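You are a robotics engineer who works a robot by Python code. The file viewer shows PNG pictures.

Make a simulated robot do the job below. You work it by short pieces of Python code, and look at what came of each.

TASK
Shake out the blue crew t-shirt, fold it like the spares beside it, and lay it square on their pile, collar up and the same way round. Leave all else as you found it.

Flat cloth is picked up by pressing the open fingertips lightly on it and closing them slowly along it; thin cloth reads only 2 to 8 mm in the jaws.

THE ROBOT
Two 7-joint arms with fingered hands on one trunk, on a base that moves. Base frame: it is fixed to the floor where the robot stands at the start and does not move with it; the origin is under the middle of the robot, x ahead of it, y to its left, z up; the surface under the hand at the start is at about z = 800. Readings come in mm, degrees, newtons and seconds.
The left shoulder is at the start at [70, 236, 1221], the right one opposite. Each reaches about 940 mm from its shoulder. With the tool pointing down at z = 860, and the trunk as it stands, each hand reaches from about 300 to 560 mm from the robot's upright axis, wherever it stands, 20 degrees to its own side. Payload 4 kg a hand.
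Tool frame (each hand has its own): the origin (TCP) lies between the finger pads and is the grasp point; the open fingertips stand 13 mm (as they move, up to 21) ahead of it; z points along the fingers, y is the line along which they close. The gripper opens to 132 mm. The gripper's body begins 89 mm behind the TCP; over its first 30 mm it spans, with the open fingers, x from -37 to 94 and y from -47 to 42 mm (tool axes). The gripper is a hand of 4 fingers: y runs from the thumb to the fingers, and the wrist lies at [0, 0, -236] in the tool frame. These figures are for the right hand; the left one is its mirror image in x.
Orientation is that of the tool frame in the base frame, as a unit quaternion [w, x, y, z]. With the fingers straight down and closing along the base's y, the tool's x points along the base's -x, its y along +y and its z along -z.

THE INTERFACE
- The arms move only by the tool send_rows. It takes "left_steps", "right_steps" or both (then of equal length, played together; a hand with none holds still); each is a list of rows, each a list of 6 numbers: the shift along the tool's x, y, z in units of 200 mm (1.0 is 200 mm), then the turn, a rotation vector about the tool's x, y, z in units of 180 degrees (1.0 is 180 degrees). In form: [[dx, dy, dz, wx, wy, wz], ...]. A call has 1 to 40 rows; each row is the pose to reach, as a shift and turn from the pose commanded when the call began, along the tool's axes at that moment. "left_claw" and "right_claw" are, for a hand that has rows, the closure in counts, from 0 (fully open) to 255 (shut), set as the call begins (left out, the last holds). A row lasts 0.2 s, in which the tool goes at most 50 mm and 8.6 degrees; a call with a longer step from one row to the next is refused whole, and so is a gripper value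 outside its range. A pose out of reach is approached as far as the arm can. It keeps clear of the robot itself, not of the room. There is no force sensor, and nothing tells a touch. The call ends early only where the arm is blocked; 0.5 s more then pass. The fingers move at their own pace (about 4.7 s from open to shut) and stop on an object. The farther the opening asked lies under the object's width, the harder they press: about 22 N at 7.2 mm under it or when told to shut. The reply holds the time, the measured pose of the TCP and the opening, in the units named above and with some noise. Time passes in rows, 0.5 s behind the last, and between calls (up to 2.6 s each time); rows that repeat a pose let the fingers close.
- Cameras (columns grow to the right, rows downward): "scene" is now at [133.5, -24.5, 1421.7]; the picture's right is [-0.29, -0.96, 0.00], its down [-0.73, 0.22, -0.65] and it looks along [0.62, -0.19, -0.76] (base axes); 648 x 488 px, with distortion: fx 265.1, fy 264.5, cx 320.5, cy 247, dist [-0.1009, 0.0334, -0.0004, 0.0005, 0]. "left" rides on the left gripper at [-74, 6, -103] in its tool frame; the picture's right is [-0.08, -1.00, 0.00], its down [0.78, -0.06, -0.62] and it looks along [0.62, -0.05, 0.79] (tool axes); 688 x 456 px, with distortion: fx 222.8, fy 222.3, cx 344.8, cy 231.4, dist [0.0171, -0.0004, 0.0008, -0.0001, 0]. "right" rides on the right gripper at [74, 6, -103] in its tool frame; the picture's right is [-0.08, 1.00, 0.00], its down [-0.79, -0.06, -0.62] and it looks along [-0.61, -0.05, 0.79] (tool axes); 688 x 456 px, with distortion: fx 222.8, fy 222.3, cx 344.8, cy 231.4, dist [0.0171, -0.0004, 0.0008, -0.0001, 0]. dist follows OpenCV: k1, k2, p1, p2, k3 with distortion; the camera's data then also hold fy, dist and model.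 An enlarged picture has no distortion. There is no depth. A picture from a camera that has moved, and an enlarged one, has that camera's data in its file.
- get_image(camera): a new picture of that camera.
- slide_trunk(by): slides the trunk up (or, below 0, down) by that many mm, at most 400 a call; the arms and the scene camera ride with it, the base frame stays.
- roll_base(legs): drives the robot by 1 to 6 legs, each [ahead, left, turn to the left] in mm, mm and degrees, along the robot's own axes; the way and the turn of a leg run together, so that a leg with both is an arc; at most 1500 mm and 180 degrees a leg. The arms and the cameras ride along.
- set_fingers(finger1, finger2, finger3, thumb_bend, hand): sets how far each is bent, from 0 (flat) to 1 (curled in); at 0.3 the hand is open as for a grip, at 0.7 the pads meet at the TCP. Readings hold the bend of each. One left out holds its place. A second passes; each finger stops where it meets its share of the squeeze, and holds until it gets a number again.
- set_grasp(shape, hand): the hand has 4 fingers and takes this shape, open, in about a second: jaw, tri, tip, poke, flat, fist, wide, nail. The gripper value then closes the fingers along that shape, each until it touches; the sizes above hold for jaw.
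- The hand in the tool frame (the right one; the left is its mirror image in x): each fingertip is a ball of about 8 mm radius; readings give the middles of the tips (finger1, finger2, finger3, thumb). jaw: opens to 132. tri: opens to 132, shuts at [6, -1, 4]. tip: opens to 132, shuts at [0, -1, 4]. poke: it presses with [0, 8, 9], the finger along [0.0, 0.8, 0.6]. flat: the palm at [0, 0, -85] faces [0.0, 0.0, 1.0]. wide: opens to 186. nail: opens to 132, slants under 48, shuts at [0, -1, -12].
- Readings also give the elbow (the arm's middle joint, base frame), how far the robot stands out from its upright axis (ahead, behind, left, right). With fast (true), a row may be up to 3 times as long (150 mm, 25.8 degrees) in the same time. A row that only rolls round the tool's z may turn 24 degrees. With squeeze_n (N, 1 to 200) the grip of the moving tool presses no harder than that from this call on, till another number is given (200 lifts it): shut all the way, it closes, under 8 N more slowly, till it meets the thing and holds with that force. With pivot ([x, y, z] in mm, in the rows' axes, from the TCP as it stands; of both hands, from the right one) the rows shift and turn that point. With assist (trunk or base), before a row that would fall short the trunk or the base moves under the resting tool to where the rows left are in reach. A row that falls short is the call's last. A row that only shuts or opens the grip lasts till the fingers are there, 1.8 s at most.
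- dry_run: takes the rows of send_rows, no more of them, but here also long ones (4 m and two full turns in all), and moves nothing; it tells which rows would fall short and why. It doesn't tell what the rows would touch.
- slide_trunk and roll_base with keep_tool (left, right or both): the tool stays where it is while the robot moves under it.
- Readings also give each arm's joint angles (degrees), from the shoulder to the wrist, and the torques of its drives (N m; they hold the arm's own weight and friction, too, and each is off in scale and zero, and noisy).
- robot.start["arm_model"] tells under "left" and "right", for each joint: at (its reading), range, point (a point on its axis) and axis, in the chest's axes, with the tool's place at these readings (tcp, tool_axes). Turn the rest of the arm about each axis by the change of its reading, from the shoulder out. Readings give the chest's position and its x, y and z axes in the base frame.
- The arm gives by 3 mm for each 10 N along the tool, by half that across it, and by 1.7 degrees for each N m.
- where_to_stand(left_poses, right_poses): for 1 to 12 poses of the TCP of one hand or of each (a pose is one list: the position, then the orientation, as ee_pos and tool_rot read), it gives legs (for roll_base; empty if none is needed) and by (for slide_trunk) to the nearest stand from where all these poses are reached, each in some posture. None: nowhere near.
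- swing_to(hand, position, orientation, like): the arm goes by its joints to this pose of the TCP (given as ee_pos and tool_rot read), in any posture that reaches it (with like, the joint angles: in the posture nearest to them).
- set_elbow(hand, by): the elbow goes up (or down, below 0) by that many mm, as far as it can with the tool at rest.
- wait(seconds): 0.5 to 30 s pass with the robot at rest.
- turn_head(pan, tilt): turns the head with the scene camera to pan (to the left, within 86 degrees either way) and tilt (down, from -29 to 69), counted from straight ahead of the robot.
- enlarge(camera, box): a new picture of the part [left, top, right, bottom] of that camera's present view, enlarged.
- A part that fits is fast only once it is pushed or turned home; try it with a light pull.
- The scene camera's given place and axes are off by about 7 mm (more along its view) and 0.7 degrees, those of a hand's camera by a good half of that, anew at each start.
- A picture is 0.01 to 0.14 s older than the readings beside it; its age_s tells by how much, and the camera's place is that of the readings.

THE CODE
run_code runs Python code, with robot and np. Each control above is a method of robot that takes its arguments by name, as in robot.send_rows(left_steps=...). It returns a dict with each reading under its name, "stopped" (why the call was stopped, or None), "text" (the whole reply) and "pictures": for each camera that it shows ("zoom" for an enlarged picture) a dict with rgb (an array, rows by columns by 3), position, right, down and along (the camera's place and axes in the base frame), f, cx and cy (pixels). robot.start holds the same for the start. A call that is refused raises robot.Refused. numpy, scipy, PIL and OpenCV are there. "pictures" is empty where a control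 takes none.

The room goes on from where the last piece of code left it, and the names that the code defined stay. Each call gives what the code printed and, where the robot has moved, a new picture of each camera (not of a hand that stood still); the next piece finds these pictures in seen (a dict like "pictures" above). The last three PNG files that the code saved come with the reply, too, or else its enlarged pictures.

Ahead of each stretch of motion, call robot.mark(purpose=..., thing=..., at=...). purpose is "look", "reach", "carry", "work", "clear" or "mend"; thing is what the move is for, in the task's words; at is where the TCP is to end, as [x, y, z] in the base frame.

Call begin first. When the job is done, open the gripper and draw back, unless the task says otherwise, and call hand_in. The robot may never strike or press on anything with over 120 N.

Request:
begin()

```text
The code runs in /workdir/runs/start0.
time: 0.0
left_ee_pos: [393.1, 108.8, 981.7]
left_tool_rot: [0.002, -0.002, 1.0, -0.003]
left_opening: 131.8
left_shape: jaw
left_bend: [0.3, 0.3, 0.3, 0.3]
left_fingertips: [[-22.9, 73.0, 5.1], [-0.1, 73.4, 5.4], [23.1, 74.2, 5.4], [0.2, -76.1, 4.1]]
left_joint angles: [122.1, 29.8, -110.8, 130.3, -68.8, 18.1, -80.9]
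left_joint torques: [12.98, 1.21, 6.41, -2.44, -0.13, 0.21, 0.15]
left_elbow: [343.9, 383.1, 1379.1]
right_ee_pos: [400.8, -274.6, 1046.6]
right_tool_rot: [-0.002, 0.001, 1.0, -0.001]
right_opening: 132.0
right_shape: jaw
right_bend: [0.3, 0.3, 0.3, 0.3]
right_fingertips: [[23.8, 73.7, 5.3], [0.5, 74.4, 4.6], [-23.3, 74.0, 5.2], [-0.3, -75.5, 4.2]]
right_joint angles: [-20.8, 137.5, 30.7, 132.0, -58.4, 31.7, 73.0]
right_joint torques: [7.94, 4.33, 4.08, -5.69, 0.07, 0.22, -0.01]
right_elbow: [190.1, -458.1, 1461.1]
trunk travel left (down, up): [-700.0, 240.0]
robot x, y, heading: [3.2, 0.4, 0.2]
stands out: [500.0, 290.0, 460.0, 540.0]
chest position: [3.4, -0.5, 1220.6]
chest axes: [[1.0, 0.0, -0.0029], [0.0, 1.0, 0.0005], [0.0029, -0.0005, 1.0]]
head pan, tilt: [-16.7, 49.4]
at 0 s; pictures: scene, right, left
```

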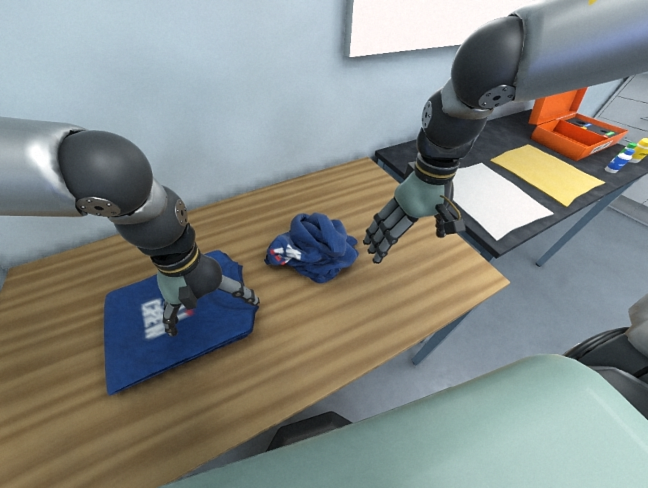

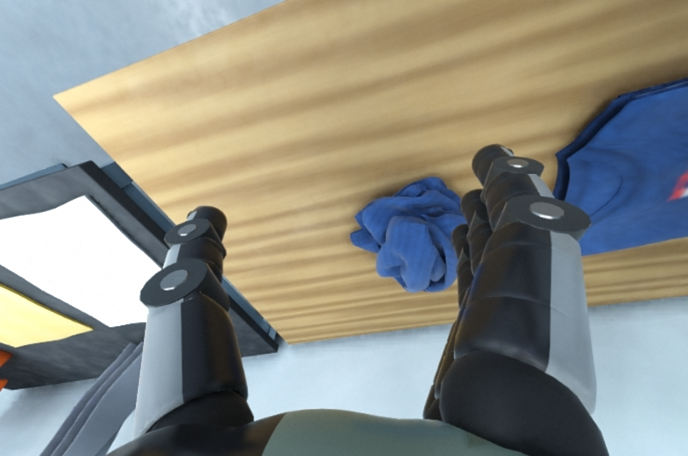

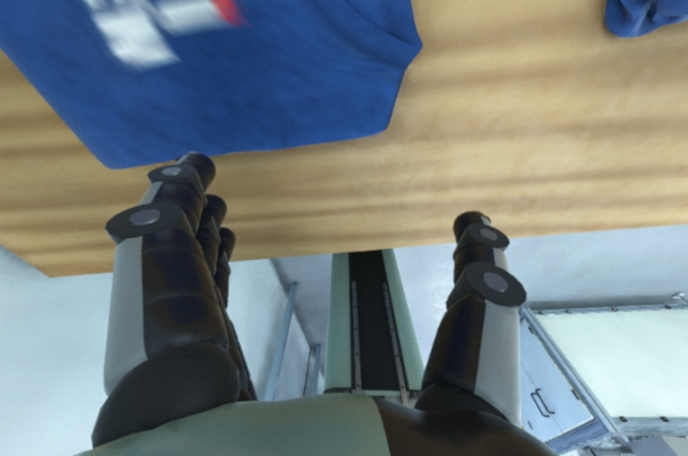

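```python
import os, json
print(os.getcwd())
print({k:v for k,v in robot.start.items() if k not in ('pictures','text')})
for k,v in robot.start['pictures'].items():
    print(k,{a:b for a,b in v.items() if a!='rgb'})
from PIL import Image
r=robot.enlarge(camera='scene',box=[80,230,280,410])
print({a:b for a,b in r['pictures']['zoom'].items() if a!='rgb'}, r['pictures']['zoom']['rgb'].shape)
Z1=r['pictures']['zoom']
r=robot.enlarge(camera='scene',box=[250,195,380,300])
Z2=r['pictures']['zoom']
```

```text
/workdir/runs/start0
{'stopped': None, 'time': 0.0, 'left_ee_pos': [393.1, 108.8, 981.7], 'left_tool_rot': [0.002, -0.002, 1.0, -0.003], 'left_opening': 131.8, 'left_shape': 'jaw', 'left_bend': [0.3, 0.3, 0.3, 0.3], 'left_fingertips': [[-22.9, 73.0, 5.1], [-0.1, 73.4, 5.4], [23.1, 74.2, 5.4], [0.2, -76.1, 4.1]], 'left_joint angles': [122.1, 29.8, -110.8, 130.3, -68.8, 18.1, -80.9], 'left_joint torques': [12.98, 1.21, 6.41, -2.44, -0.13, 0.21, 0.15], 'left_elbow': [343.9, 383.1, 1379.1], 'right_ee_pos': [400.8, -274.6, 1046.6], 'right_tool_rot': [-0.002, 0.001, 1.0, -0.001], 'right_opening': 132.0, 'right_shape': 'jaw', 'right_bend': [0.3, 0.3, 0.3, 0.3], 'right_fingertips': [[23.8, 73.7, 5.3], [0.5, 74.4, 4.6], [-23.3, 74.0, 5.2], [-0.3, -75.5, 4.2]], 'right_joint angles': [-20.8, 137.5, 30.7, 132.0, -58.4, 31.7, 73.0], 'right_joint torques': [7.94, 4.33, 4.08, -5.69, 0.07, 0.22, -0.01], 'right_elbow': [190.1, -458.1, 1461.1], 'trunk travel left (down, up)': [-700.0, 240.0], 'robot x, y, heading': [3.2, 0.4, 0.2], 'stands out': [500.0, 290.0, 460.0, 540.0], 'chest position': [3.4, -0.5, 1220.6], 'chest axes': [[1.0, 0.0, -0.0029], [0.0, 1.0, 0.0005], [0.0029, -0.0005, 1.0]], 'head pan, tilt': [-16.7, 49.4], 'arm_model': {'left': {'at': [122.08, 29.84, -110.83, 130.31, -68.76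, 18.06, -80.93], 'range': [[-66.0, 170.0], [-23.0, 147.0], [-147.0, 147.0], [2.0, 144.0], [-84.0, 84.0], [-115.0, 115.0], [-172.0, 172.0]], 'point': [[66.5, 162.9, 0.4], [66.5, 236.1, 0.3], [142.9, 288.0, 48.5], [339.6, 383.6, 159.4], [360.6, 115.6, 74.4], [385.3, 111.4, 0.0], [385.8, 111.1, -55.0]], 'axis': [[0.0, -1.0, 0.0005], [-0.5335, 0.0004, 0.8458], [-0.7336, -0.4979, -0.4625], [0.349, 0.308, -0.8851], [-0.9367, 0.1448, -0.3189], [0.1543, 0.988, -0.0046], [-0.0086, 0.006, 0.9999]], 'slides': [False, False, False, False, False, False, False], 'tcp': [387.3, 110.0, -236.3], 'tool_axes': [[-1.0, -0.0033, -0.0085], [-0.0033, 1.0, -0.0061], [0.0086, -0.006, -0.9999]]}, 'right': {'at': [-20.81, 137.54, 30.71, 132.03, -58.43, 31.68, 73.01], 'range': [[-66.0, 170.0], [-23.0, 147.0], [-147.0, 147.0], [2.0, 144.0], [-84.0, 84.0], [-115.0, 115.0], [-172.0, 172.0]], 'point': [[66.5, -161.6, 0.6], [66.5, -234.9, 0.6], [93.6, -305.2, 72.6], [185.9, -457.4, 241.1], [355.3, -260.2, 132.1], [394.7, -272.6, 65.3], [394.7, -272.8, 10.3]], 'axis': [[0.0, -1.0, 0.0005], [-0.9358, 0.0002, 0.3526], [0.2601, -0.6747, 0.6907], [-0.2733, 0.6346, 0.7229], [0.8133, -0.2489, 0.526], [0.2946, 0.9556, -0.0033], [-0.0001, -0.0035, -1.0]], 'slides': [False, False, False, False, False, False, False], 'tcp': [394.7, -273.4, -171.0], 'tool_axes': [[-1.0, 0.0025, 0.0001], [0.0025, 1.0, -0.0035], [-0.0001, -0.0035, -1.0]]}}}
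scene {'position': array([ 133.5,  -24.5, 1421.7]), 'right': array([-2.869e-01, -9.580e-01,  3.000e-04]), 'down': array([-0.7297,  0.2183, -0.6479]), 'along': array([ 0.6206, -0.1862, -0.7617]), 'f': 265.1, 'cx': 320.5, 'cy': 247.0, 'fy': 264.5, 'dist': array([-0.1009,  0.0334, -0.0004,  0.0005,  0.    ]), 'model': 'radial', 'age_s': 0.05}
right {'position': array([ 327.2, -267.7, 1149.9]), 'right': array([ 0.0798,  0.9968, -0.003 ]), 'down': array([ 0.7886, -0.0612,  0.6118]), 'along': array([ 0.6097, -0.0512, -0.791 ]), 'f': 222.8, 'cx': 344.8, 'cy': 231.4, 'fy': 222.3, 'dist': array([ 0.0171, -0.0004,  0.0008, -0.0001,  0.    ]), 'model': 'radial', 'age_s': 0.046}
left {'position': array([ 466.9,  116.5, 1085.7]), 'right': array([ 0.0808, -0.9967,  0.0053]), 'down': array([-0.7861, -0.0604,  0.6151]), 'along': array([-0.6128, -0.0538, -0.7884]), 'f': 222.8, 'cx': 344.8, 'cy': 231.4, 'fy': 222.3, 'dist': array([ 0.0171, -0.0004,  0.0008, -0.0001,  0.    ]), 'model': 'radial', 'age_s': 0.052}
{'position': array([ 133.5,  -24.5, 1421.7]), 'right': array([-2.869e-01, -9.580e-01,  3.000e-04]), 'down': array([-0.7297,  0.2183, -0.6479]), 'along': array([ 0.6206, -0.1862, -0.7617]), 'f': 661.2, 'cx': 699.9, 'cy': 45.3, 'age_s': 0.05} (488, 648, 3)
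at 0 s; pictures: 002_zoom.png, 003_zoom.png
```

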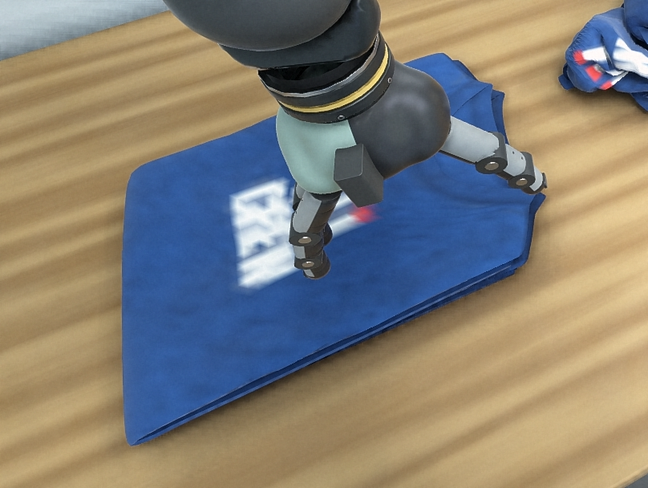

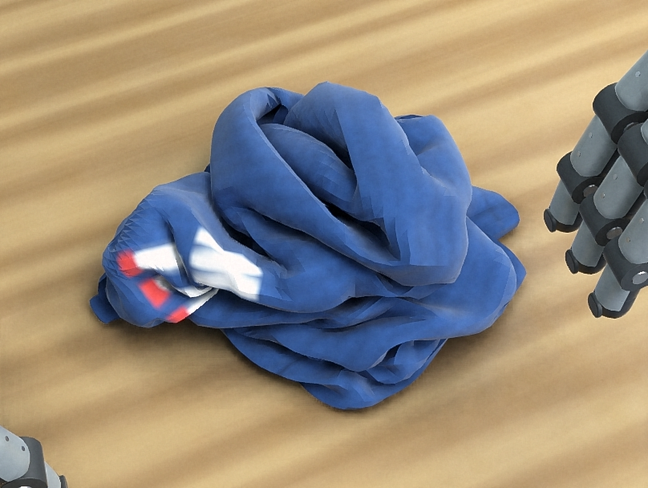

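```python
import cv2
from scipy.spatial.transform import Rotation as Rot, Slerp
np.set_printoptions(precision=1,suppress=True,linewidth=160)
def Kof(p):
    return np.array([[p['f'],0,p['cx']],[0,p.get('fy',p['f']),p['cy']],[0,0,1.]])
def distof(p):
    return np.array(p['dist'],float) if 'dist' in p and p['dist'] is not None else np.zeros(5)
def Rcam(p):
    R=np.stack([p['right'],p['down'],p['along']],1).astype(float)
    U,S,Vt=np.linalg.svd(R); return U@Vt
def ray(p,u,v):
    n=cv2.undistortPointsIter(np.array([[[u,v]]],float),Kof(p),distof(p),None,None,(cv2.TERM_CRITERIA_COUNT|cv2.TERM_CRITERIA_EPS,50,1e-9))[0,0]
    d=Rcam(p)@np.array([n[0],n[1],1.]); return d/np.linalg.norm(d)
def onz(p,u,v,z=800):
    d=ray(p,u,v); o=np.array(p['position'],float); return o+d*(z-o[2])/d[2]
def proj(p,P):
    P=np.atleast_2d(np.array(P,float)); c=(P-p['position'])@Rcam(p)
    uv,_=cv2.projectPoints(c.reshape(-1,1,3),np.zeros(3),np.zeros(3),Kof(p),distof(p))
    return uv.reshape(-1,2)
def tri(obs):
    A=np.zeros((3,3));b=np.zeros(3)
    for p,u,v in obs:
        d=ray(p,u,v);M=np.eye(3)-np.outer(d,d);A+=M;b+=M@p['position']
    X=np.linalg.solve(A,b)
    res=[float(np.linalg.norm(np.cross(X-p['position'],ray(p,u,v)))) for p,u,v in obs]
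    return X,np.round(res,1)
def ortho(p,x0,x1,y0,y1,z=800,s=1.0,grid=50,name=None):
    # picture: up=+x, left=+y
    H=int((x1-x0)*s);W=int((y1-y0)*s)
    xs=x1-(np.arange(H)+.5)/s; ys=y1-(np.arange(W)+.5)/s
    X,Y=np.meshgrid(xs,ys,indexing='ij')
    P=np.stack([X,Y,np.full_like(X,z)],-1).reshape(-1,3)
    c=(P-p['position'])@Rcam(p)
    xn=c[:,0]/c[:,2];yn=c[:,1]/c[:,2];k=distof(p);r2=xn**2+yn**2
    f=1+k[0]*r2+k[1]*r2**2+k[4]*r2**3
    xd=xn*f+2*k[2]*xn*yn+k[3]*(r2+2*xn**2); yd=yn*f+k[2]*(r2+2*yn**2)+2*k[3]*xn*yn
    K=Kof(p);u=K[0,0]*xd+K[0,2];v=K[1,1]*yd+K[1,2]
    u[c[:,2]<=0]=-1
    im=cv2.remap(np.ascontiguousarray(p['rgb']).astype(np.uint8),u.reshape(H,W).astype(np.float32),v.reshape(H,W).astype(np.float32),cv2.INTER_CUBIC)
    raw=im.copy()
    if grid:
        ov=im.copy()
        for x in range(int(np.ceil(x0/grid))*grid,int(x1)+1,grid):
            r=int((x1-x)*s);cv2.line(ov,(0,r),(W,r),(255,255,255),1)
        for y in range(int(np.ceil(y0/grid))*grid,int(y1)+1,grid):
            c_=int((y1-y)*s);cv2.line(ov,(c_,0),(c_,H),(255,255,255),1)
        im=cv2.addWeighted(ov,.25,im,.75,0)
        for x in range(int(np.ceil(x0/grid))*grid,int(x1)+1,grid):
            r=int((x1-x)*s);cv2.putText(im,str(x),(2,r-2),cv2.FONT_HERSHEY_SIMPLEX,.38,(255,255,0),1,cv2.LINE_AA)
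        for y in range(int(np.ceil(y0/grid))*grid,int(y1)+1,grid):
            c_=int((y1-y)*s);cv2.putText(im,str(y),(c_+2,H-4),cv2.FONT_HERSHEY_SIMPLEX,.38,(255,255,0),1,cv2.LINE_AA)
    if name: Image.fromarray(im).save(name)
    return im if grid else raw
S0=robot.start['pictures']
for nm,uv in dict(farR=(370,157),nearR=(509,282),farL=(8,270),near1=(165,483)).items(): print(nm,onz(S0['scene'],*uv))
print(tri([(S0['scene'],509,282),(S0['right'],54,96)]))
print(tri([(S0['scene'],370,157),(S0['right'],288,343)]))
print(tri([(Z1,133,443),(S0['left'],110,168)]))
print(tri([(Z1,527,262),(S0['left'],388,130)]))
ortho(S0['scene'],150,950,-600,800,name='o.png',s=0.9,grid=100);
```

```text
farR [1079.  -536.3  800. ]
nearR [ 356.4 -659.5  800. ]
farL [826.4 774.7 800. ]
near1 [177.2 259.5 800. ]
(array([ 338.8, -608.8,  846.1]), array([2.6, 2.6]))
(array([1081. , -531. ,  788.1]), array([12.1, 12.1]))
(array([348.6, 361.3, 845.2]), array([1.9, 1.9]))
(array([410.3,  60.9, 828. ]), array([3., 3.]))
at 0 s; pictures: o.png
```

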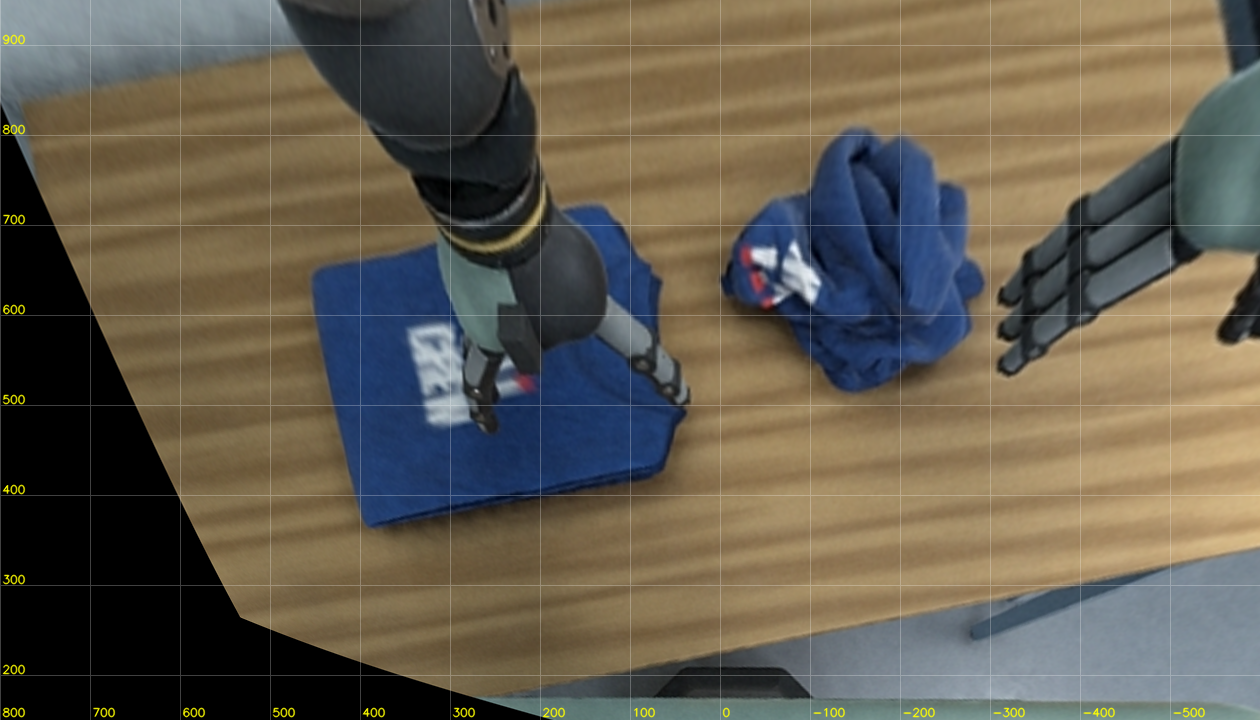

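```python
def zoom(cam,box):
    return robot.enlarge(camera=cam,box=[int(b) for b in box])['pictures']['zoom']
Z3=zoom('right',[330,150,500,310])
Z4=zoom('right',[530,60,688,270])
Z5=zoom('left',[250,0,460,170])
```

```text
at 0 s; pictures: 004_zoom.png, 005_zoom.png, 006_zoom.png
```

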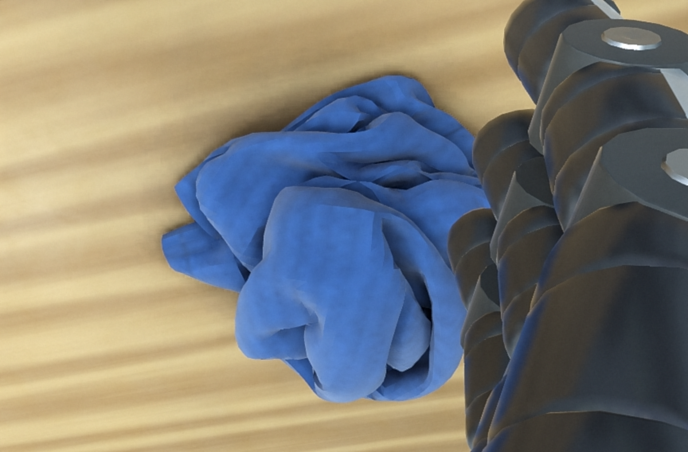

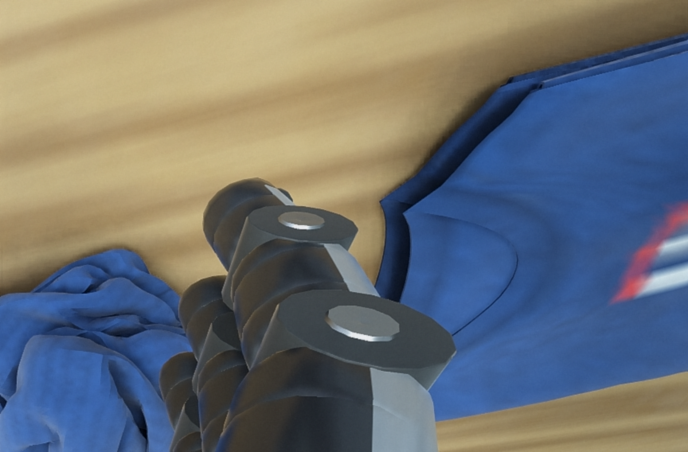

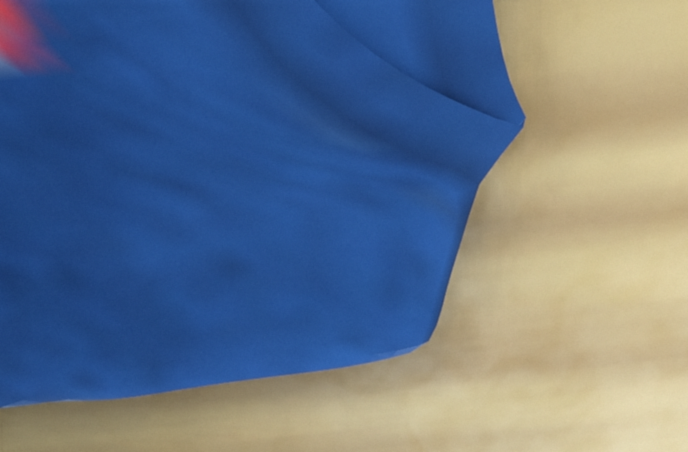

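```python
Z6=zoom('scene',[95,335,185,402])
Z7=zoom('scene',[185,290,275,357])
Z8=zoom('scene',[190,240,280,307])
```

```text
at 0 s; pictures: 007_zoom.png, 008_zoom.png, 009_zoom.png
```

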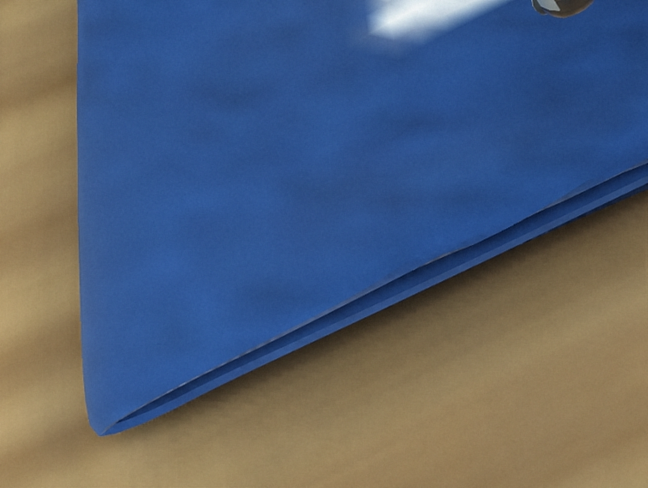

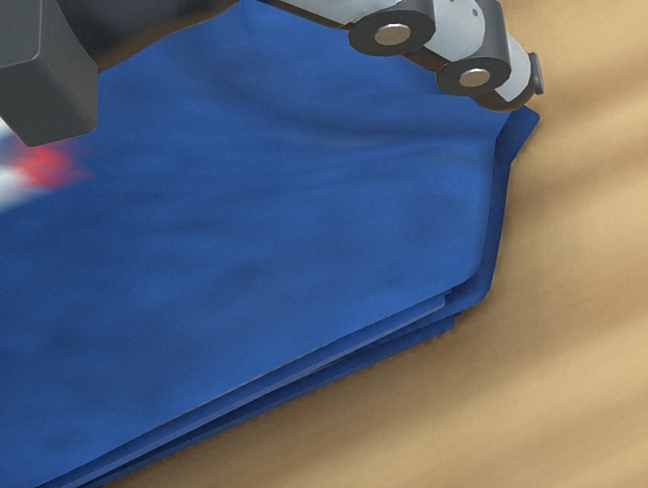

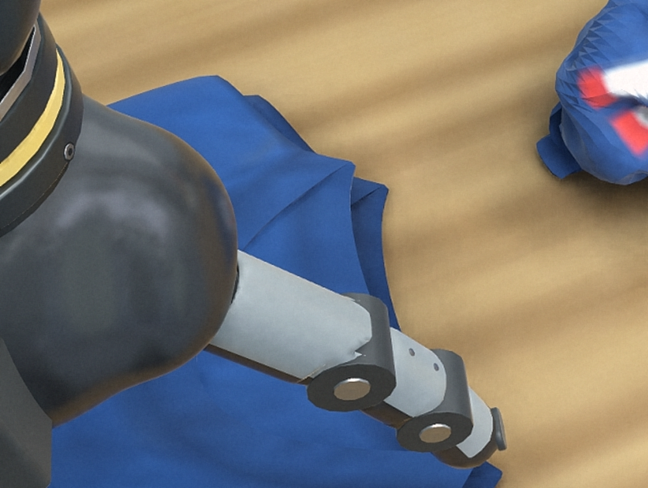

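```python
import time
AM=robot.start['arm_model']
def fk_all(hand,q):
    m=AM[hand];R=np.eye(3);t=np.zeros(3);pts=[];axs=[]
    for i in range(7):
        a=np.array(m['axis'][i]);a=a/np.linalg.norm(a);p=np.array(m['point'][i])
        pts.append(R@p+t);axs.append(R@a)
        th=np.radians(q[i]-m['at'][i])
        Kx=np.array([[0,-a[2],a[1]],[a[2],0,-a[0]],[-a[1],a[0],0]])
        Ri=np.eye(3)+np.sin(th)*Kx+(1-np.cos(th))*Kx@Kx
        t=t+R@(p-Ri@p);R=R@Ri
    return R@np.array(m['tcp'])+t, R@np.array(m['tool_axes']).T, np.array(pts), np.array(axs)
def ik(hand,P,R,q0,iters=80,margin=3):
    lo,hi=np.array(AM[hand]['range']).T;lo=lo+margin;hi=hi-margin
    q=np.clip(np.array(q0,float),lo,hi)
    for it in range(iters):
        p,Rc,pts,axs=fk_all(hand,q)
        e=np.r_[(P-p)/300.,Rot.from_matrix(R@Rc.T).as_rotvec()]
        if np.linalg.norm(e)<1e-3: break
        J=np.vstack([np.cross(axs,p-pts).T/300.,axs.T])
        free=np.ones(7,bool)
        for k in range(3):
            Jf=J*free
            dq=Jf.T@np.linalg.solve(Jf@Jf.T+2e-3*np.eye(6),e)
            bad=((q<=lo+1e-6)&(dq<0))|((q>=hi-1e-6)&(dq>0))
            if not bad.any():break
            free&=~bad
        n=np.abs(dq).max()
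        if n>0.3:dq*=0.3/n
        q=np.clip(q+np.degrees(dq),lo,hi)
    return q,np.linalg.norm(e[:3])*300,np.degrees(np.linalg.norm(e[3:]))
def Rtool(z,y):
    z=np.array(z,float);z/=np.linalg.norm(z);y=np.array(y,float);y=y-z*(y@z);y/=np.linalg.norm(y)
    return np.stack([np.cross(y,z),y,z],1)
rng=np.random.default_rng(0)
def reach(hand,P,R,n=5):
    lo,hi=np.array(AM[hand]['range']).T
    seeds=[AM[hand]['at']]+[rng.uniform(lo,hi) for _ in range(n-1)]
    for s in seeds:
        q,ep,er=ik(hand,np.array(P,float),R,s,iters=50)
        if ep<2 and er<1: return q
    return None
for h in ('left','right'):
    print(h,np.linalg.norm(np.diff(np.array(AM[h]['point']+[AM[h]['tcp']]),axis=0),axis=1))
t0=time.time()
for dz in (0,-150):
  for tilt in (0,30):
    print('trunk',dz,'tilt',tilt)
    R=Rtool([np.sin(np.radians(tilt)),0,-np.cos(np.radians(tilt))],[0,1,0])
    for x in range(950,249,-100):
        print(x,''.join('#' if reach('right',[x,y,810-1221-dz],R,3) is not None else '.' for y in range(300,-801,-100)))
print(time.time()-t0)
```

```text
left [ 73.2 104.2 245.2 281.9  78.5  55.  181.3]
right [ 73.3 104.2 245.1 281.9  78.5  55.  181.3]
trunk 0 tilt 0
950 ............
850 ............
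750 ............
650 ...#.###....
550 .......###..
450 ...#.######.
350 .....#######
250 ....#..#####
trunk 0 tilt 30
950 ............
850 .....#......
750 ..######....
650 ..##.#####..
550 .###.#######
450 ..##########
350 .......#####
250 ...#....####
trunk -150 tilt 0
950 ............
850 ............
750 .....#......
650 ...#..#.#...
550 ......#####.
450 ..#.########
350 ....########
250 ........####
trunk -150 tilt 30
950 ............
850 ...#####....
750 ....#.###...
650 ..#..######.
550 .#..########
450 .......#####
350 ...#....####
250 .........###
16.550666093826294
at 0 s; pictures: none, as the robot has not moved
```

```python
def rodb(a,th):
    Kx=np.array([[0,-a[2],a[1]],[a[2],0,-a[0]],[-a[1],a[0],0]])
    return np.eye(3)+np.sin(th)[:,None,None]*Kx+(1-np.cos(th))[:,None,None]*(Kx@Kx)
def fkb(hand,Q):
    m=AM[hand];N=len(Q);R=np.tile(np.eye(3),(N,1,1));t=np.zeros((N,3));pts=[];axs=[]
    for i in range(7):
        a=np.array(m['axis'][i]);a=a/np.linalg.norm(a);p=np.array(m['point'][i])
        pts.append(R@p+t);axs.append(R@a)
        Ri=rodb(a,np.radians(Q[:,i]-m['at'][i]))
        t=t+np.einsum('nij,nj->ni',R,p-Ri@p);R=R@Ri
    return R@np.array(m['tcp'])+t,R@np.array(m['tool_axes']).T,np.stack(pts,1),np.stack(axs,1)
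def ikb(hand,P,R,Q0,iters=60,margin=3):
    lo,hi=np.array(AM[hand]['range']).T;lo=lo+margin;hi=hi-margin
    Q=np.clip(Q0.copy(),lo,hi)
    for it in range(iters):
        p,Rc,pts,axs=fkb(hand,Q)
        e=np.concatenate([(P-p)/300.,Rot.from_matrix(R@Rc.transpose(0,2,1)).as_rotvec()],1)
        J=np.concatenate([np.cross(axs,p[:,None]-pts)/300.,axs],2).transpose(0,2,1)
        free=np.ones(Q.shape,bool)
        for k in range(2):
            Jf=J*free[:,None,:]
            dq=np.einsum('nji,nj->ni',Jf,np.linalg.solve(Jf@Jf.transpose(0,2,1)+2e-3*np.eye(6),e[...,None])[...,0])
            free&=~(((Q<=lo+1e-6)&(dq<0))|((Q>=hi-1e-6)&(dq>0)))
        n=np.abs(dq).max(1,keepdims=True);dq*=np.minimum(1,0.35/np.maximum(n,1e-9))
        Q=np.clip(Q+np.degrees(dq),lo,hi)
    return Q,np.linalg.norm(e[:,:3],axis=1)*300,np.degrees(np.linalg.norm(e[:,3:],axis=1))
def reachb(hand,Ps,Rs,n=16):
    lo,hi=np.array(AM[hand]['range']).T
    N=len(Ps);Q0=rng.uniform(lo,hi,(N,n,7));Q0[:,0]=AM[hand]['at']
    Q,ep,er=ikb(hand,np.repeat(Ps,n,0),np.repeat(Rs,n,0),Q0.reshape(-1,7))
    return ((ep<2)&(er<1)).reshape(N,n),Q.reshape(N,n,7)
t0=time.time()
xs=range(900,199,-50);ys=range(300,-801,-100)
for dz in (0,-120):
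    out=[]
    for tilt in (0,20,40):
        R=Rtool([np.sin(np.radians(tilt)),0,-np.cos(np.radians(tilt))],[0,1,0])
        Ps=np.array([[x,y,810-1221-dz] for x in xs for y in ys],float)
        ok,_=reachb('right',Ps,np.tile(R,(len(Ps),1,1)))
        out.append(ok.any(1).reshape(len(xs),len(ys)))
    print('trunk',dz,' tilt 0/20/40, y 300..-800')
    for i,x in enumerate(xs): print(x,'   '.join(''.join('#' if b else '.' for b in o[i]) for o in out))
print(time.time()-t0)
print('leg foot',onz(S0['scene'],415,361,0),'dark leg',onz(S0['scene'],539,264,0))
a=ortho(S0['scene'],200,600,-450,100,grid=50,s=1.1);b=ortho(S0['right'],200,600,-450,100,grid=50,s=1.1);c=ortho(S0['left'],200,600,-450,100,grid=50,s=1.1)
Image.fromarray(np.vstack([np.hstack([a,b]),np.hstack([c,c*0])])).save('o.png')
```

```text
trunk 0  tilt 0/20/40, y 300..-800
900 ............   ............   ............
850 ............   ............   ....####....
800 ............   ....####....   ...######...
750 .....##.....   ...######...   ..########..
700 ...######...   ..########..   ..#########.
650 ...#######..   ..#########.   .##########.
600 ...#######..   ..#########.   .##########.
550 ..#########.   .##########.   .###########
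500 ..#########.   .###########   .###########
450 ..##########   .###########   .###########
400 ..##########   .###########   .###########
350 ..#.########   .####..#####   .####..#####
300 ..##########   .#.#...#####   .#.#...#####
250 ..###..#####   ........####   ..##....####
200 ..##....####   ........####   ..##....####
trunk -120  tilt 0/20/40, y 300..-800
900 ............   ............   ....####....
850 ............   .....##.....   ...######...
800 ............   ...######...   ..########..
750 ....####....   ...#######..   ..########..
700 ...######...   ..########..   .##########.
650 ...######...   ..#########.   .##########.
600 ..#########.   ..#########.   .##.########
550 ..########..   ..##########   .###########
500 ..#########.   ..##########   .###########
450 ..##########   ..##########   .#.##..#####
400 ..##########   ..###..#####   ...#....####
350 ..##########   ..##....####   ........####
300 ..##...#####   ..##....####   ........####
250 ..##....####   ........####   ........####
200 ..#.....####   .........###   ........####
8.44070816040039
leg foot [ 392.2 -621.8    0. ] dark leg [  698.1 -1803.1     0. ]
at 0 s; pictures: o.png
```

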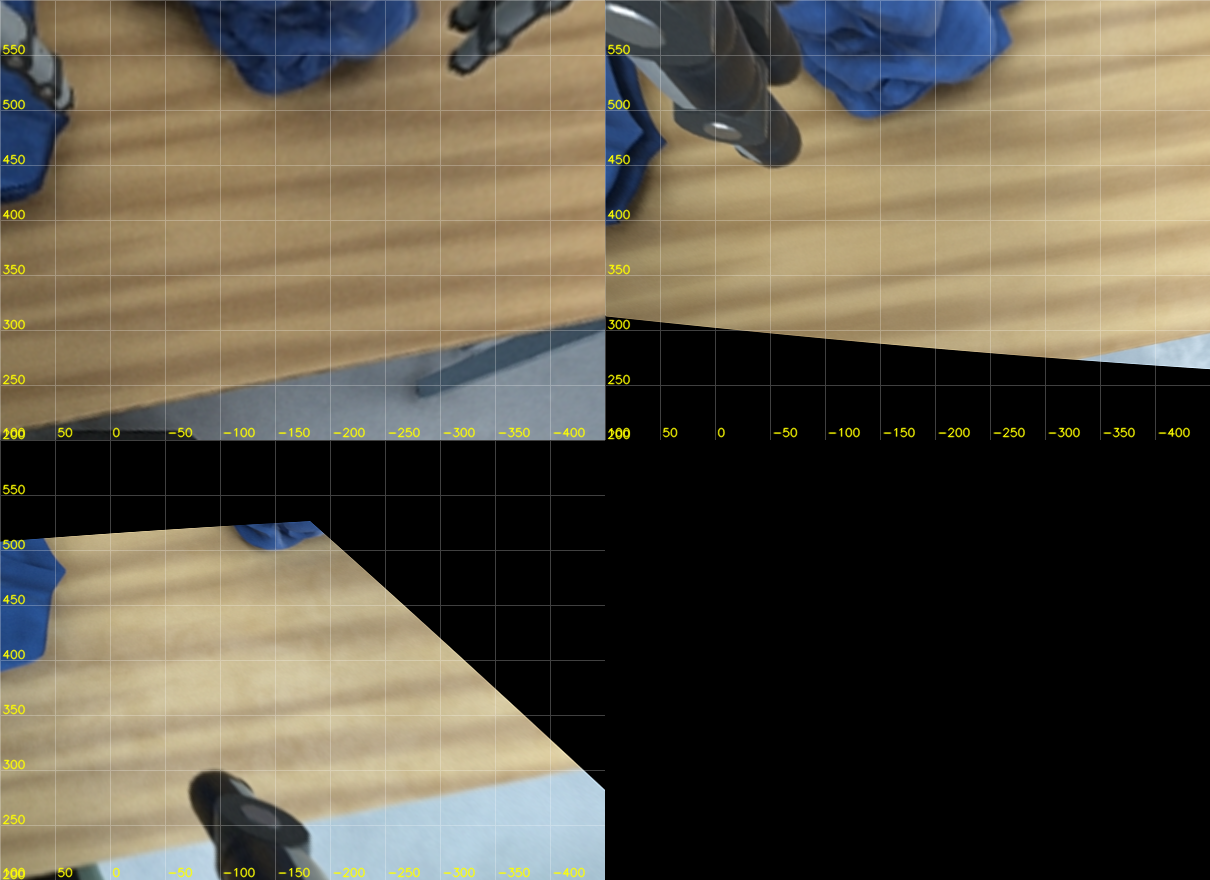

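```python
Z9=zoom('scene',[350,130,560,300])
Z10=zoom('scene',[258,225,318,272])
Z11=zoom('left',[570,0,688,80])
```

```text
at 0 s; pictures: 010_zoom.png, 011_zoom.png, 012_zoom.png
```

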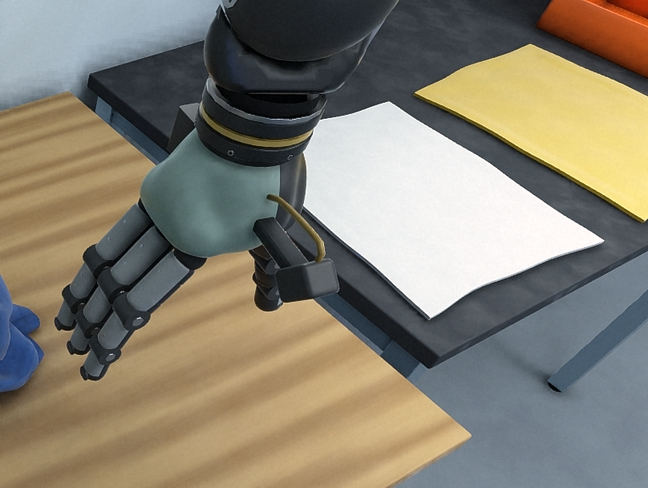

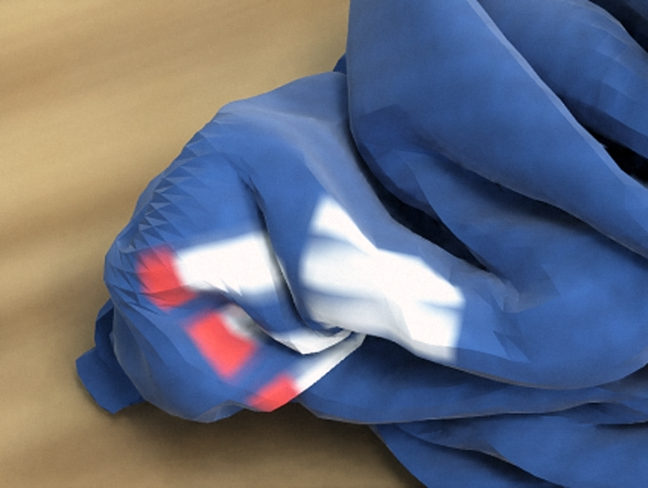

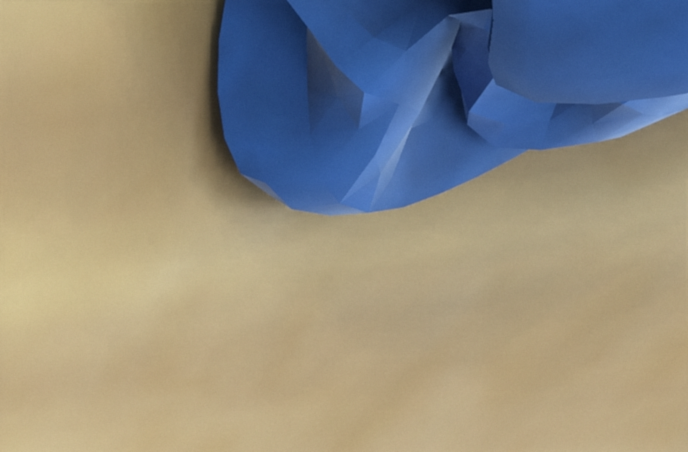

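```python
TH=np.radians(11.0)
RT=np.array([[np.cos(TH),-np.sin(TH),0],[np.sin(TH),np.cos(TH),0],[0,0,1]])
def W(p): return RT@np.array(p,float)       # table frame -> base frame
def T(p): return (RT.T@np.array(p,float).T).T     # base frame -> table frame
def camT(p):
    q=dict(p)
    for k in ('position','right','down','along'): q[k]=RT.T@np.array(p[k],float)
    return q
print('corner nearR',T(onz(S0['right'],54,96)),T(onz(S0['scene'],509,282)))
print('corner farR',T(onz(S0['right'],288,343)),T(onz(S0['scene'],370,157)))
print('corner nearL',T(onz(S0['left'],49,277)))
# pile: top spare collar tip (near), shoulder corner
for nm,obs in dict(tip=[(Z4,405,211),(Z5,524,121)],sh=[(Z4,535,88),(Z5,430,341)],tipS=[(Z4,405,211),(Z5,524,121),(Z7,512,108)]).items():
    X,res=tri(obs);print(nm,T(X),res)
print('low tip',T(onz(Z4,381,202,808)),T(onz(Z7,540,117,808)))
print('tab',T(onz(Z10,78,360,803)),T(onz(Z10,112,412,803)))
print('dark corner',T(tri([(Z9,440,356),(S0['right'],92,161)])[0]),tri([(Z9,440,356),(S0['right'],92,161)])[1])
print('white corner',T(tri([(Z9,430,318),(S0['right'],85,196)])[0]),T(onz(S0['right'],85,196,800)),T(onz(Z9,430,318,800)))
# fingertips seen by the scene camera
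def q2R(q): return Rot.from_quat([q[1],q[2],q[3],q[0]]).as_matrix()
for h in ('left','right'):
    P=np.array(robot.start[h+'_ee_pos']);R=q2R(robot.start[h+'_tool_rot'])
    tips=P+np.array(robot.start[h+'_fingertips'])@R.T
    print(h,proj(Z9,tips) if h=='right' else proj(Z1,tips))
```

```text
corner nearR [ 208.4 -709.1  800. ] [ 224.1 -715.4  800. ]
corner farR [ 919.9 -697.2  800. ] [ 956.8 -732.4  800. ]
corner nearL [215.9 604.3 800. ]
tip [475.8 -45.  819.6] [4.5 4.5]
sh [409.6 -10.2 832.8] [7.2 7.2]
tipS [476.8 -47.4 823.3] [7.1 3.1 5.5]
low tip [467.  -51.5 808. ] [482.3 -59.2 808. ]
tab [ 625.8 -123.6  803. ] [ 603.8 -125.8  803. ]
dark corner [ 287.4 -696.6  855.2] [12. 12.]
white corner [ 327.  -742.   856.7] [ 334.6 -813.3  800. ] [ 351.1 -819.5  800. ]
left [[312.6 222.7]
 [309.9 252.3]
 [306.2 284.3]
 [524.7 194.7]]
right [[ 88.8 380.8]
 [ 74.  354.6]
 [ 61.  330.1]
 [263.4 307.6]]
at 0 s; pictures: none, as the robot has not moved
```

```python
from scipy.optimize import least_squares
from scipy.interpolate import PchipInterpolator, CubicSpline
CAL=np.zeros(6)
def fix(p,cal=None):
    cal=CAL if cal is None else cal
    R=Rcam(p);q=dict(p);R2=R@Rot.from_rotvec(np.radians(cal[3:])).as_matrix()
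    q['position']=np.array(p['position'],float)+R@cal[:3];q['right'],q['down'],q['along']=R2.T
    return q
def tipsW(r,h):
    return np.array(r[h+'_ee_pos'])+np.array(r[h+'_fingertips'])@q2R(r[h+'_tool_rot']).T
tr=tipsW(robot.start,'right');tl=tipsW(robot.start,'left')
OBS=[(Z9,(471,436),W([208.4,-709.1,800]),4),(Z7,(540,117),W([467,-51.5,808]),4),
     (Z9,(92,372),tr[0],4),(Z9,(77,345),tr[1],4),(Z9,(63,322),tr[2],4),(Z9,(266,300),tr[3],4),
     (Z1,(314,268),tl[2],6),(Z1,(535,183),tl[3],6),(Z9,(68,92),W([920,-697,800]),20),
     (Z2,(345,409),onz(Z11,330,213,805),5),(Z2,(345,409),onz(Z3,397,76,805),5)]
def resid(c):
    r=list(c[:3]/6)+list(c[3:]/0.6)
    for p,uv,X,s in OBS:
        q=fix(p,c);r+=list(np.cross(X-q['position'],ray(q,*uv))/s)
    return np.array(r)
sol=least_squares(resid,np.zeros(6),diff_step=None,x_scale=[5,5,5,.5,.5,.5]);CAL=sol.x
print(np.round(CAL,2).tolist(),np.round(np.linalg.norm(sol.fun[6:].reshape(-1,3),axis=1),1))

LAST=dict(robot.start);CMD={}
def meas(h,r=None):
    r=r or LAST; return RT.T@np.array(r[h+'_ee_pos'],float),RT.T@q2R(r[h+'_tool_rot'])
def sync(hs=('left','right')):
    for h in hs: CMD[h]=meas(h)
sync()
def upd(r):
    LAST.update({k:v for k,v in r.items() if k!='pictures'});return r
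def status(r=None):
    r=r or LAST
    print('t',r['time'],'stopped',r.get('stopped'),'base',r['robot x, y, heading'],'chestT',T(r['chest position']))
    for h in ('left','right'):
        P,R=meas(h,r)
        print(h,'P',P,'cmd',CMD[h][0],'z',np.round(R[:,2],2).tolist(),'y',np.round(R[:,1],2).tolist(),'open',r[h+'_opening'],'q',r[h+'_joint angles'])
def dense(start,wps,n=400):
    Ps=np.array([start[0]]+[np.array(w[0],float) for w in wps]);Rs=[start[1]]
    for w in wps: Rs.append(w[1] if len(w)>1 and w[1] is not None else Rs[-1])
    Rs=Rot.from_matrix(np.array(Rs))
    return Ps,Rs
def plan(paths,vmax=40,wmax=7.5,nrows=None,ease=True):
    # paths: hand -> list of (P,R) in the table frame; same number of waypoints for both hands
    D={h:dense(CMD[h],w) for h,w in paths.items()}
    seg=None
    for h,(Ps,Rs) in D.items():
        d=np.maximum(np.linalg.norm(np.diff(Ps,axis=0),axis=1)/vmax,np.degrees((Rs[1:]*Rs[:-1].inv()).magnitude())/wmax)
        seg=d if seg is None else np.maximum(seg,d)
    k=np.r_[0,np.cumsum(np.maximum(seg,1e-3))];L=k[-1]
    N=nrows or max(1,int(np.ceil(L+(1.5 if ease and L>2 else 0))))
    while True:
        if ease and N>3:
            v=np.minimum(1,np.minimum(np.arange(N)+0.8,N-np.arange(N)-0.2)/2.2);s=np.cumsum(v)/v.sum()*L
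        else: s=np.arange(1,N+1)/N*L
        s=np.clip(s,0,L);out={};ok=True
        for h,(Ps,Rs) in D.items():
            P=PchipInterpolator(k,Ps)(s);R=Slerp(k,Rs)(s).as_matrix()
            PP=np.vstack([Ps[:1],P]);RR=Rot.from_matrix(np.concatenate([Rs[:1].as_matrix(),R]))
            if np.linalg.norm(np.diff(PP,axis=0),axis=1).max()>49 or np.degrees((RR[1:]*RR[:-1].inv()).magnitude()).max()>8.45: ok=False
            out[h]=list(zip(P,R))
        if ok: return out
        N+=1
def torows(h,poses,start=None):
    P0,R0=start or CMD[h]
    return [list(map(float,np.r_[R0.T@(P-P0)/200.,Rot.from_matrix(R0.T@R).as_rotvec()/np.pi])) for P,R in poses]
def dry(pl):
    kw={h+'_steps':torows(h,p) for h,p in pl.items()}
    r=robot.dry_run(**kw);print(r['text'] if isinstance(r,dict) else r);return r
def play(pl,claw=None,show=True,**kw):
    n=len(next(iter(pl.values())));r=None
    nch=int(np.ceil(n/40));sz=int(np.ceil(n/nch))
    for i in range(0,n,sz):
        a={h+'_steps':torows(h,p[i:i+sz]) for h,p in pl.items()}
        if claw and i==0: a.update({h+'_claw':int(c) for h,c in claw.items()})
        r=upd(robot.send_rows(**a,**kw))
        if r['stopped']:
            print('STOPPED',r['text']);sync(pl.keys());break
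        for h,p in pl.items(): CMD[h]=p[i:i+sz][-1]
    if show: status()
    return r
def hold(hs,n): return {h:[CMD[h]]*n for h in hs}
def mark(purpose,thing,at): robot.mark(purpose=purpose,thing=thing,at=[float(x) for x in W(at)])
def SC(p): return camT(fix(p))
def snap(cam='scene'):
    p=robot.get_image(camera=cam)['pictures'][cam]
    return SC(p) if cam=='scene' else camT(p)
def zm(cam,box):
    p=zoom(cam,box); return SC(p) if cam=='scene' else camT(p)
def chest(r=None):
    r=r or LAST; return RT.T@np.array(r['chest position']),RT.T@np.array(r['chest axes']).T
status()
ortho(SC(S0['scene']),150,1000,-800,650,name='o.png',s=0.8,grid=100);
print('tab',onz(SC(Z10),78,360,803),onz(SC(Z10),112,412,803),'lobe',onz(SC(Z10),165,280,845))
```

```text
[-3.59, 1.13, -1.96, -0.78, 0.35, -0.22] [0.6 1.1 0.6 0.5 0.6 0.7 0.6 1.1 0.5 2.8 1.4]
t 0.0 stopped None base [3.2, 0.4, 0.2] chestT [   3.2   -1.1 1220.6]
left P [406.6  31.8 981.7] cmd [406.6  31.8 981.7] z [0.0, -0.01, -1.0] y [0.19, 0.98, -0.01] open 131.8 q [122.1, 29.8, -110.8, 130.3, -68.8, 18.1, -80.9]
right P [ 341.  -346.  1046.6] cmd [ 341.  -346.  1046.6] z [-0.0, -0.0, -1.0] y [0.19, 0.98, -0.0] open 132.0 q [-20.8, 137.5, 30.7, 132.0, -58.4, 31.7, 73.0]
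tab [ 610.6 -119.1  803. ] [ 589.1 -121.3  803. ] lobe [ 592.5 -144.2  845. ]
at 0 s; pictures: o.png
```

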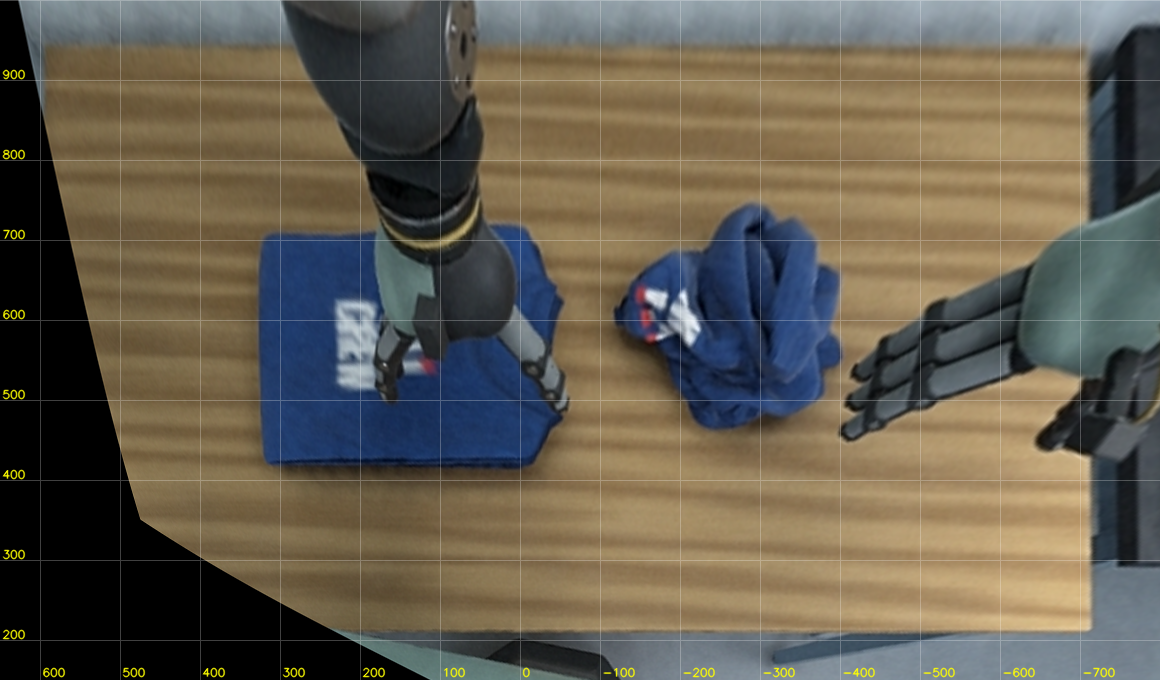

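```python
def base_to(u,v,hd=11.0,**kw):
    x,y,h=LAST['robot x, y, heading'];d=W([u,v,0])[:2]-np.array([x,y]);dt=hd-h
    m=np.radians(h+dt/2);k=1 if abs(dt)<1e-3 else np.radians(dt/2)/np.sin(np.radians(dt/2))
    leg=[float(k*(d[0]*np.cos(m)+d[1]*np.sin(m))),float(k*(-d[0]*np.sin(m)+d[1]*np.cos(m))),float(dt)]
    r=upd(robot.roll_base(legs=[leg],**kw));sync();status();return r
mark('reach','blue crew t-shirt',[410,-245,982])
base_to(20,-355)
upd(robot.turn_head(pan=0,tilt=52));
print(LAST['text'])
```

```text
t 2.8 stopped None base [84.6, -340.8, 10.9] chestT [  19.2 -354.  1220.4]
left P [ 409.5 -246.9  981.5] cmd [ 409.5 -246.9  981.5] z [0.0, -0.0, -1.0] y [0.0, 1.0, -0.0] open 131.8 q [122.0, 29.8, -110.8, 130.2, -68.8, 18.1, -81.0]
right P [ 415.  -630.9 1046.5] cmd [ 415.  -630.9 1046.5] z [-0.01, 0.0, -1.0] y [0.01, 1.0, 0.0] open 132.0 q [-20.8, 137.5, 30.7, 131.9, -58.5, 31.8, 72.9]
time: 3.9
left_ee_pos: [449.0, -163.1, 981.6]
left_tool_rot: [0.001, -0.094, 0.996, -0.002]
left_opening: 131.8
left_shape: jaw
left_bend: [0.3, 0.3, 0.3, 0.3]
left_fingertips: [[-22.9, 73.0, 5.1], [-0.1, 73.4, 5.4], [23.1, 74.2, 5.4], [0.2, -76.1, 4.1]]
left_joint angles: [122.0, 29.8, -110.8, 130.3, -68.8, 18.1, -81.0]
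left_joint torques: [13.32, 1.49, 6.41, -2.38, -0.14, 0.22, 0.11]
left_elbow: [350.1, 97.2, 1378.9]
right_ee_pos: [527.6, -539.1, 1046.8]
right_tool_rot: [-0.003, -0.092, 0.996, -0.001]
right_opening: 132.0
right_shape: jaw
right_bend: [0.3, 0.3, 0.3, 0.3]
right_fingertips: [[23.8, 73.7, 5.3], [0.5, 74.4, 4.6], [-23.3, 74.0, 5.2], [-0.3, -75.5, 4.2]]
right_joint angles: [-20.8, 137.5, 30.7, 131.9, -58.5, 31.8, 72.9]
right_joint torques: [7.98, 4.45, 4.12, -5.57, 0.08, 0.24, 0.01]
right_elbow: [353.8, -758.1, 1461.0]
trunk travel left (down, up): [-700.0, 240.0]
robot x, y, heading: [84.6, -340.8, 10.9]
stands out: [500.0, 290.0, 460.0, 540.0]
chest position: [86.2, -342.9, 1220.4]
chest axes: [[0.9829, 0.1844, -0.0029], [-0.1844, 0.9829, 0.0006], [0.003, 0.0, 1.0]]
head pan, tilt: [-0.1, 51.9]
at 4 s; pictures: scene, right, left
```

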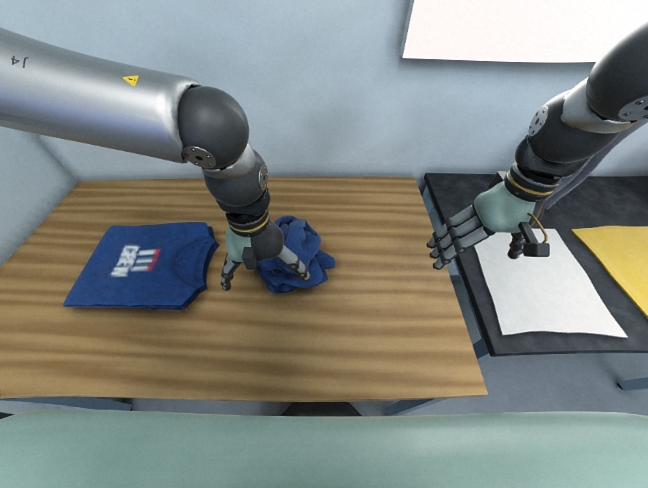

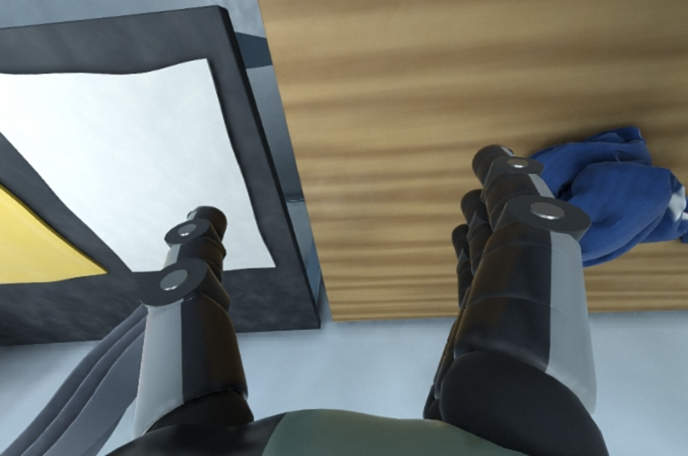

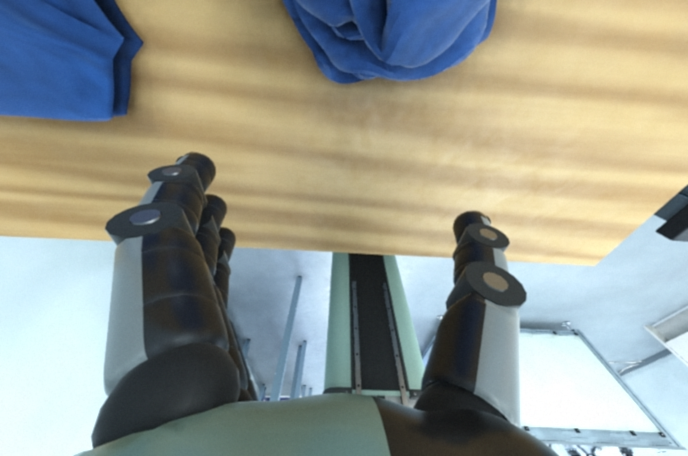

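```python
S1={k:(SC(v) if k=='scene' else camT(v)) for k,v in seen.items()}
ZP=zm('scene',[55,200,230,330])
ZPL=zm('left',[0,0,170,130])
print('corner',onz(S1['scene'],487,394),onz(S1['left'],596,265),'farR',onz(S1['scene'],414,177),onz(S1['right'],334,321))
ortho(ZP,370,750,-100,370,z=822,s=2,name='o.png');
Image.fromarray(ZP['rgb']).save('p1.png');Image.fromarray(ZPL['rgb']).save('p2.png')
```

```text
corner [ 216.  -714.3  800. ] [ 216.8 -716.7  800. ] farR [ 945.5 -713.3  800. ] [ 932.1 -705.5  800. ]
at 4 s; pictures: o.png, p1.png, p2.png
```

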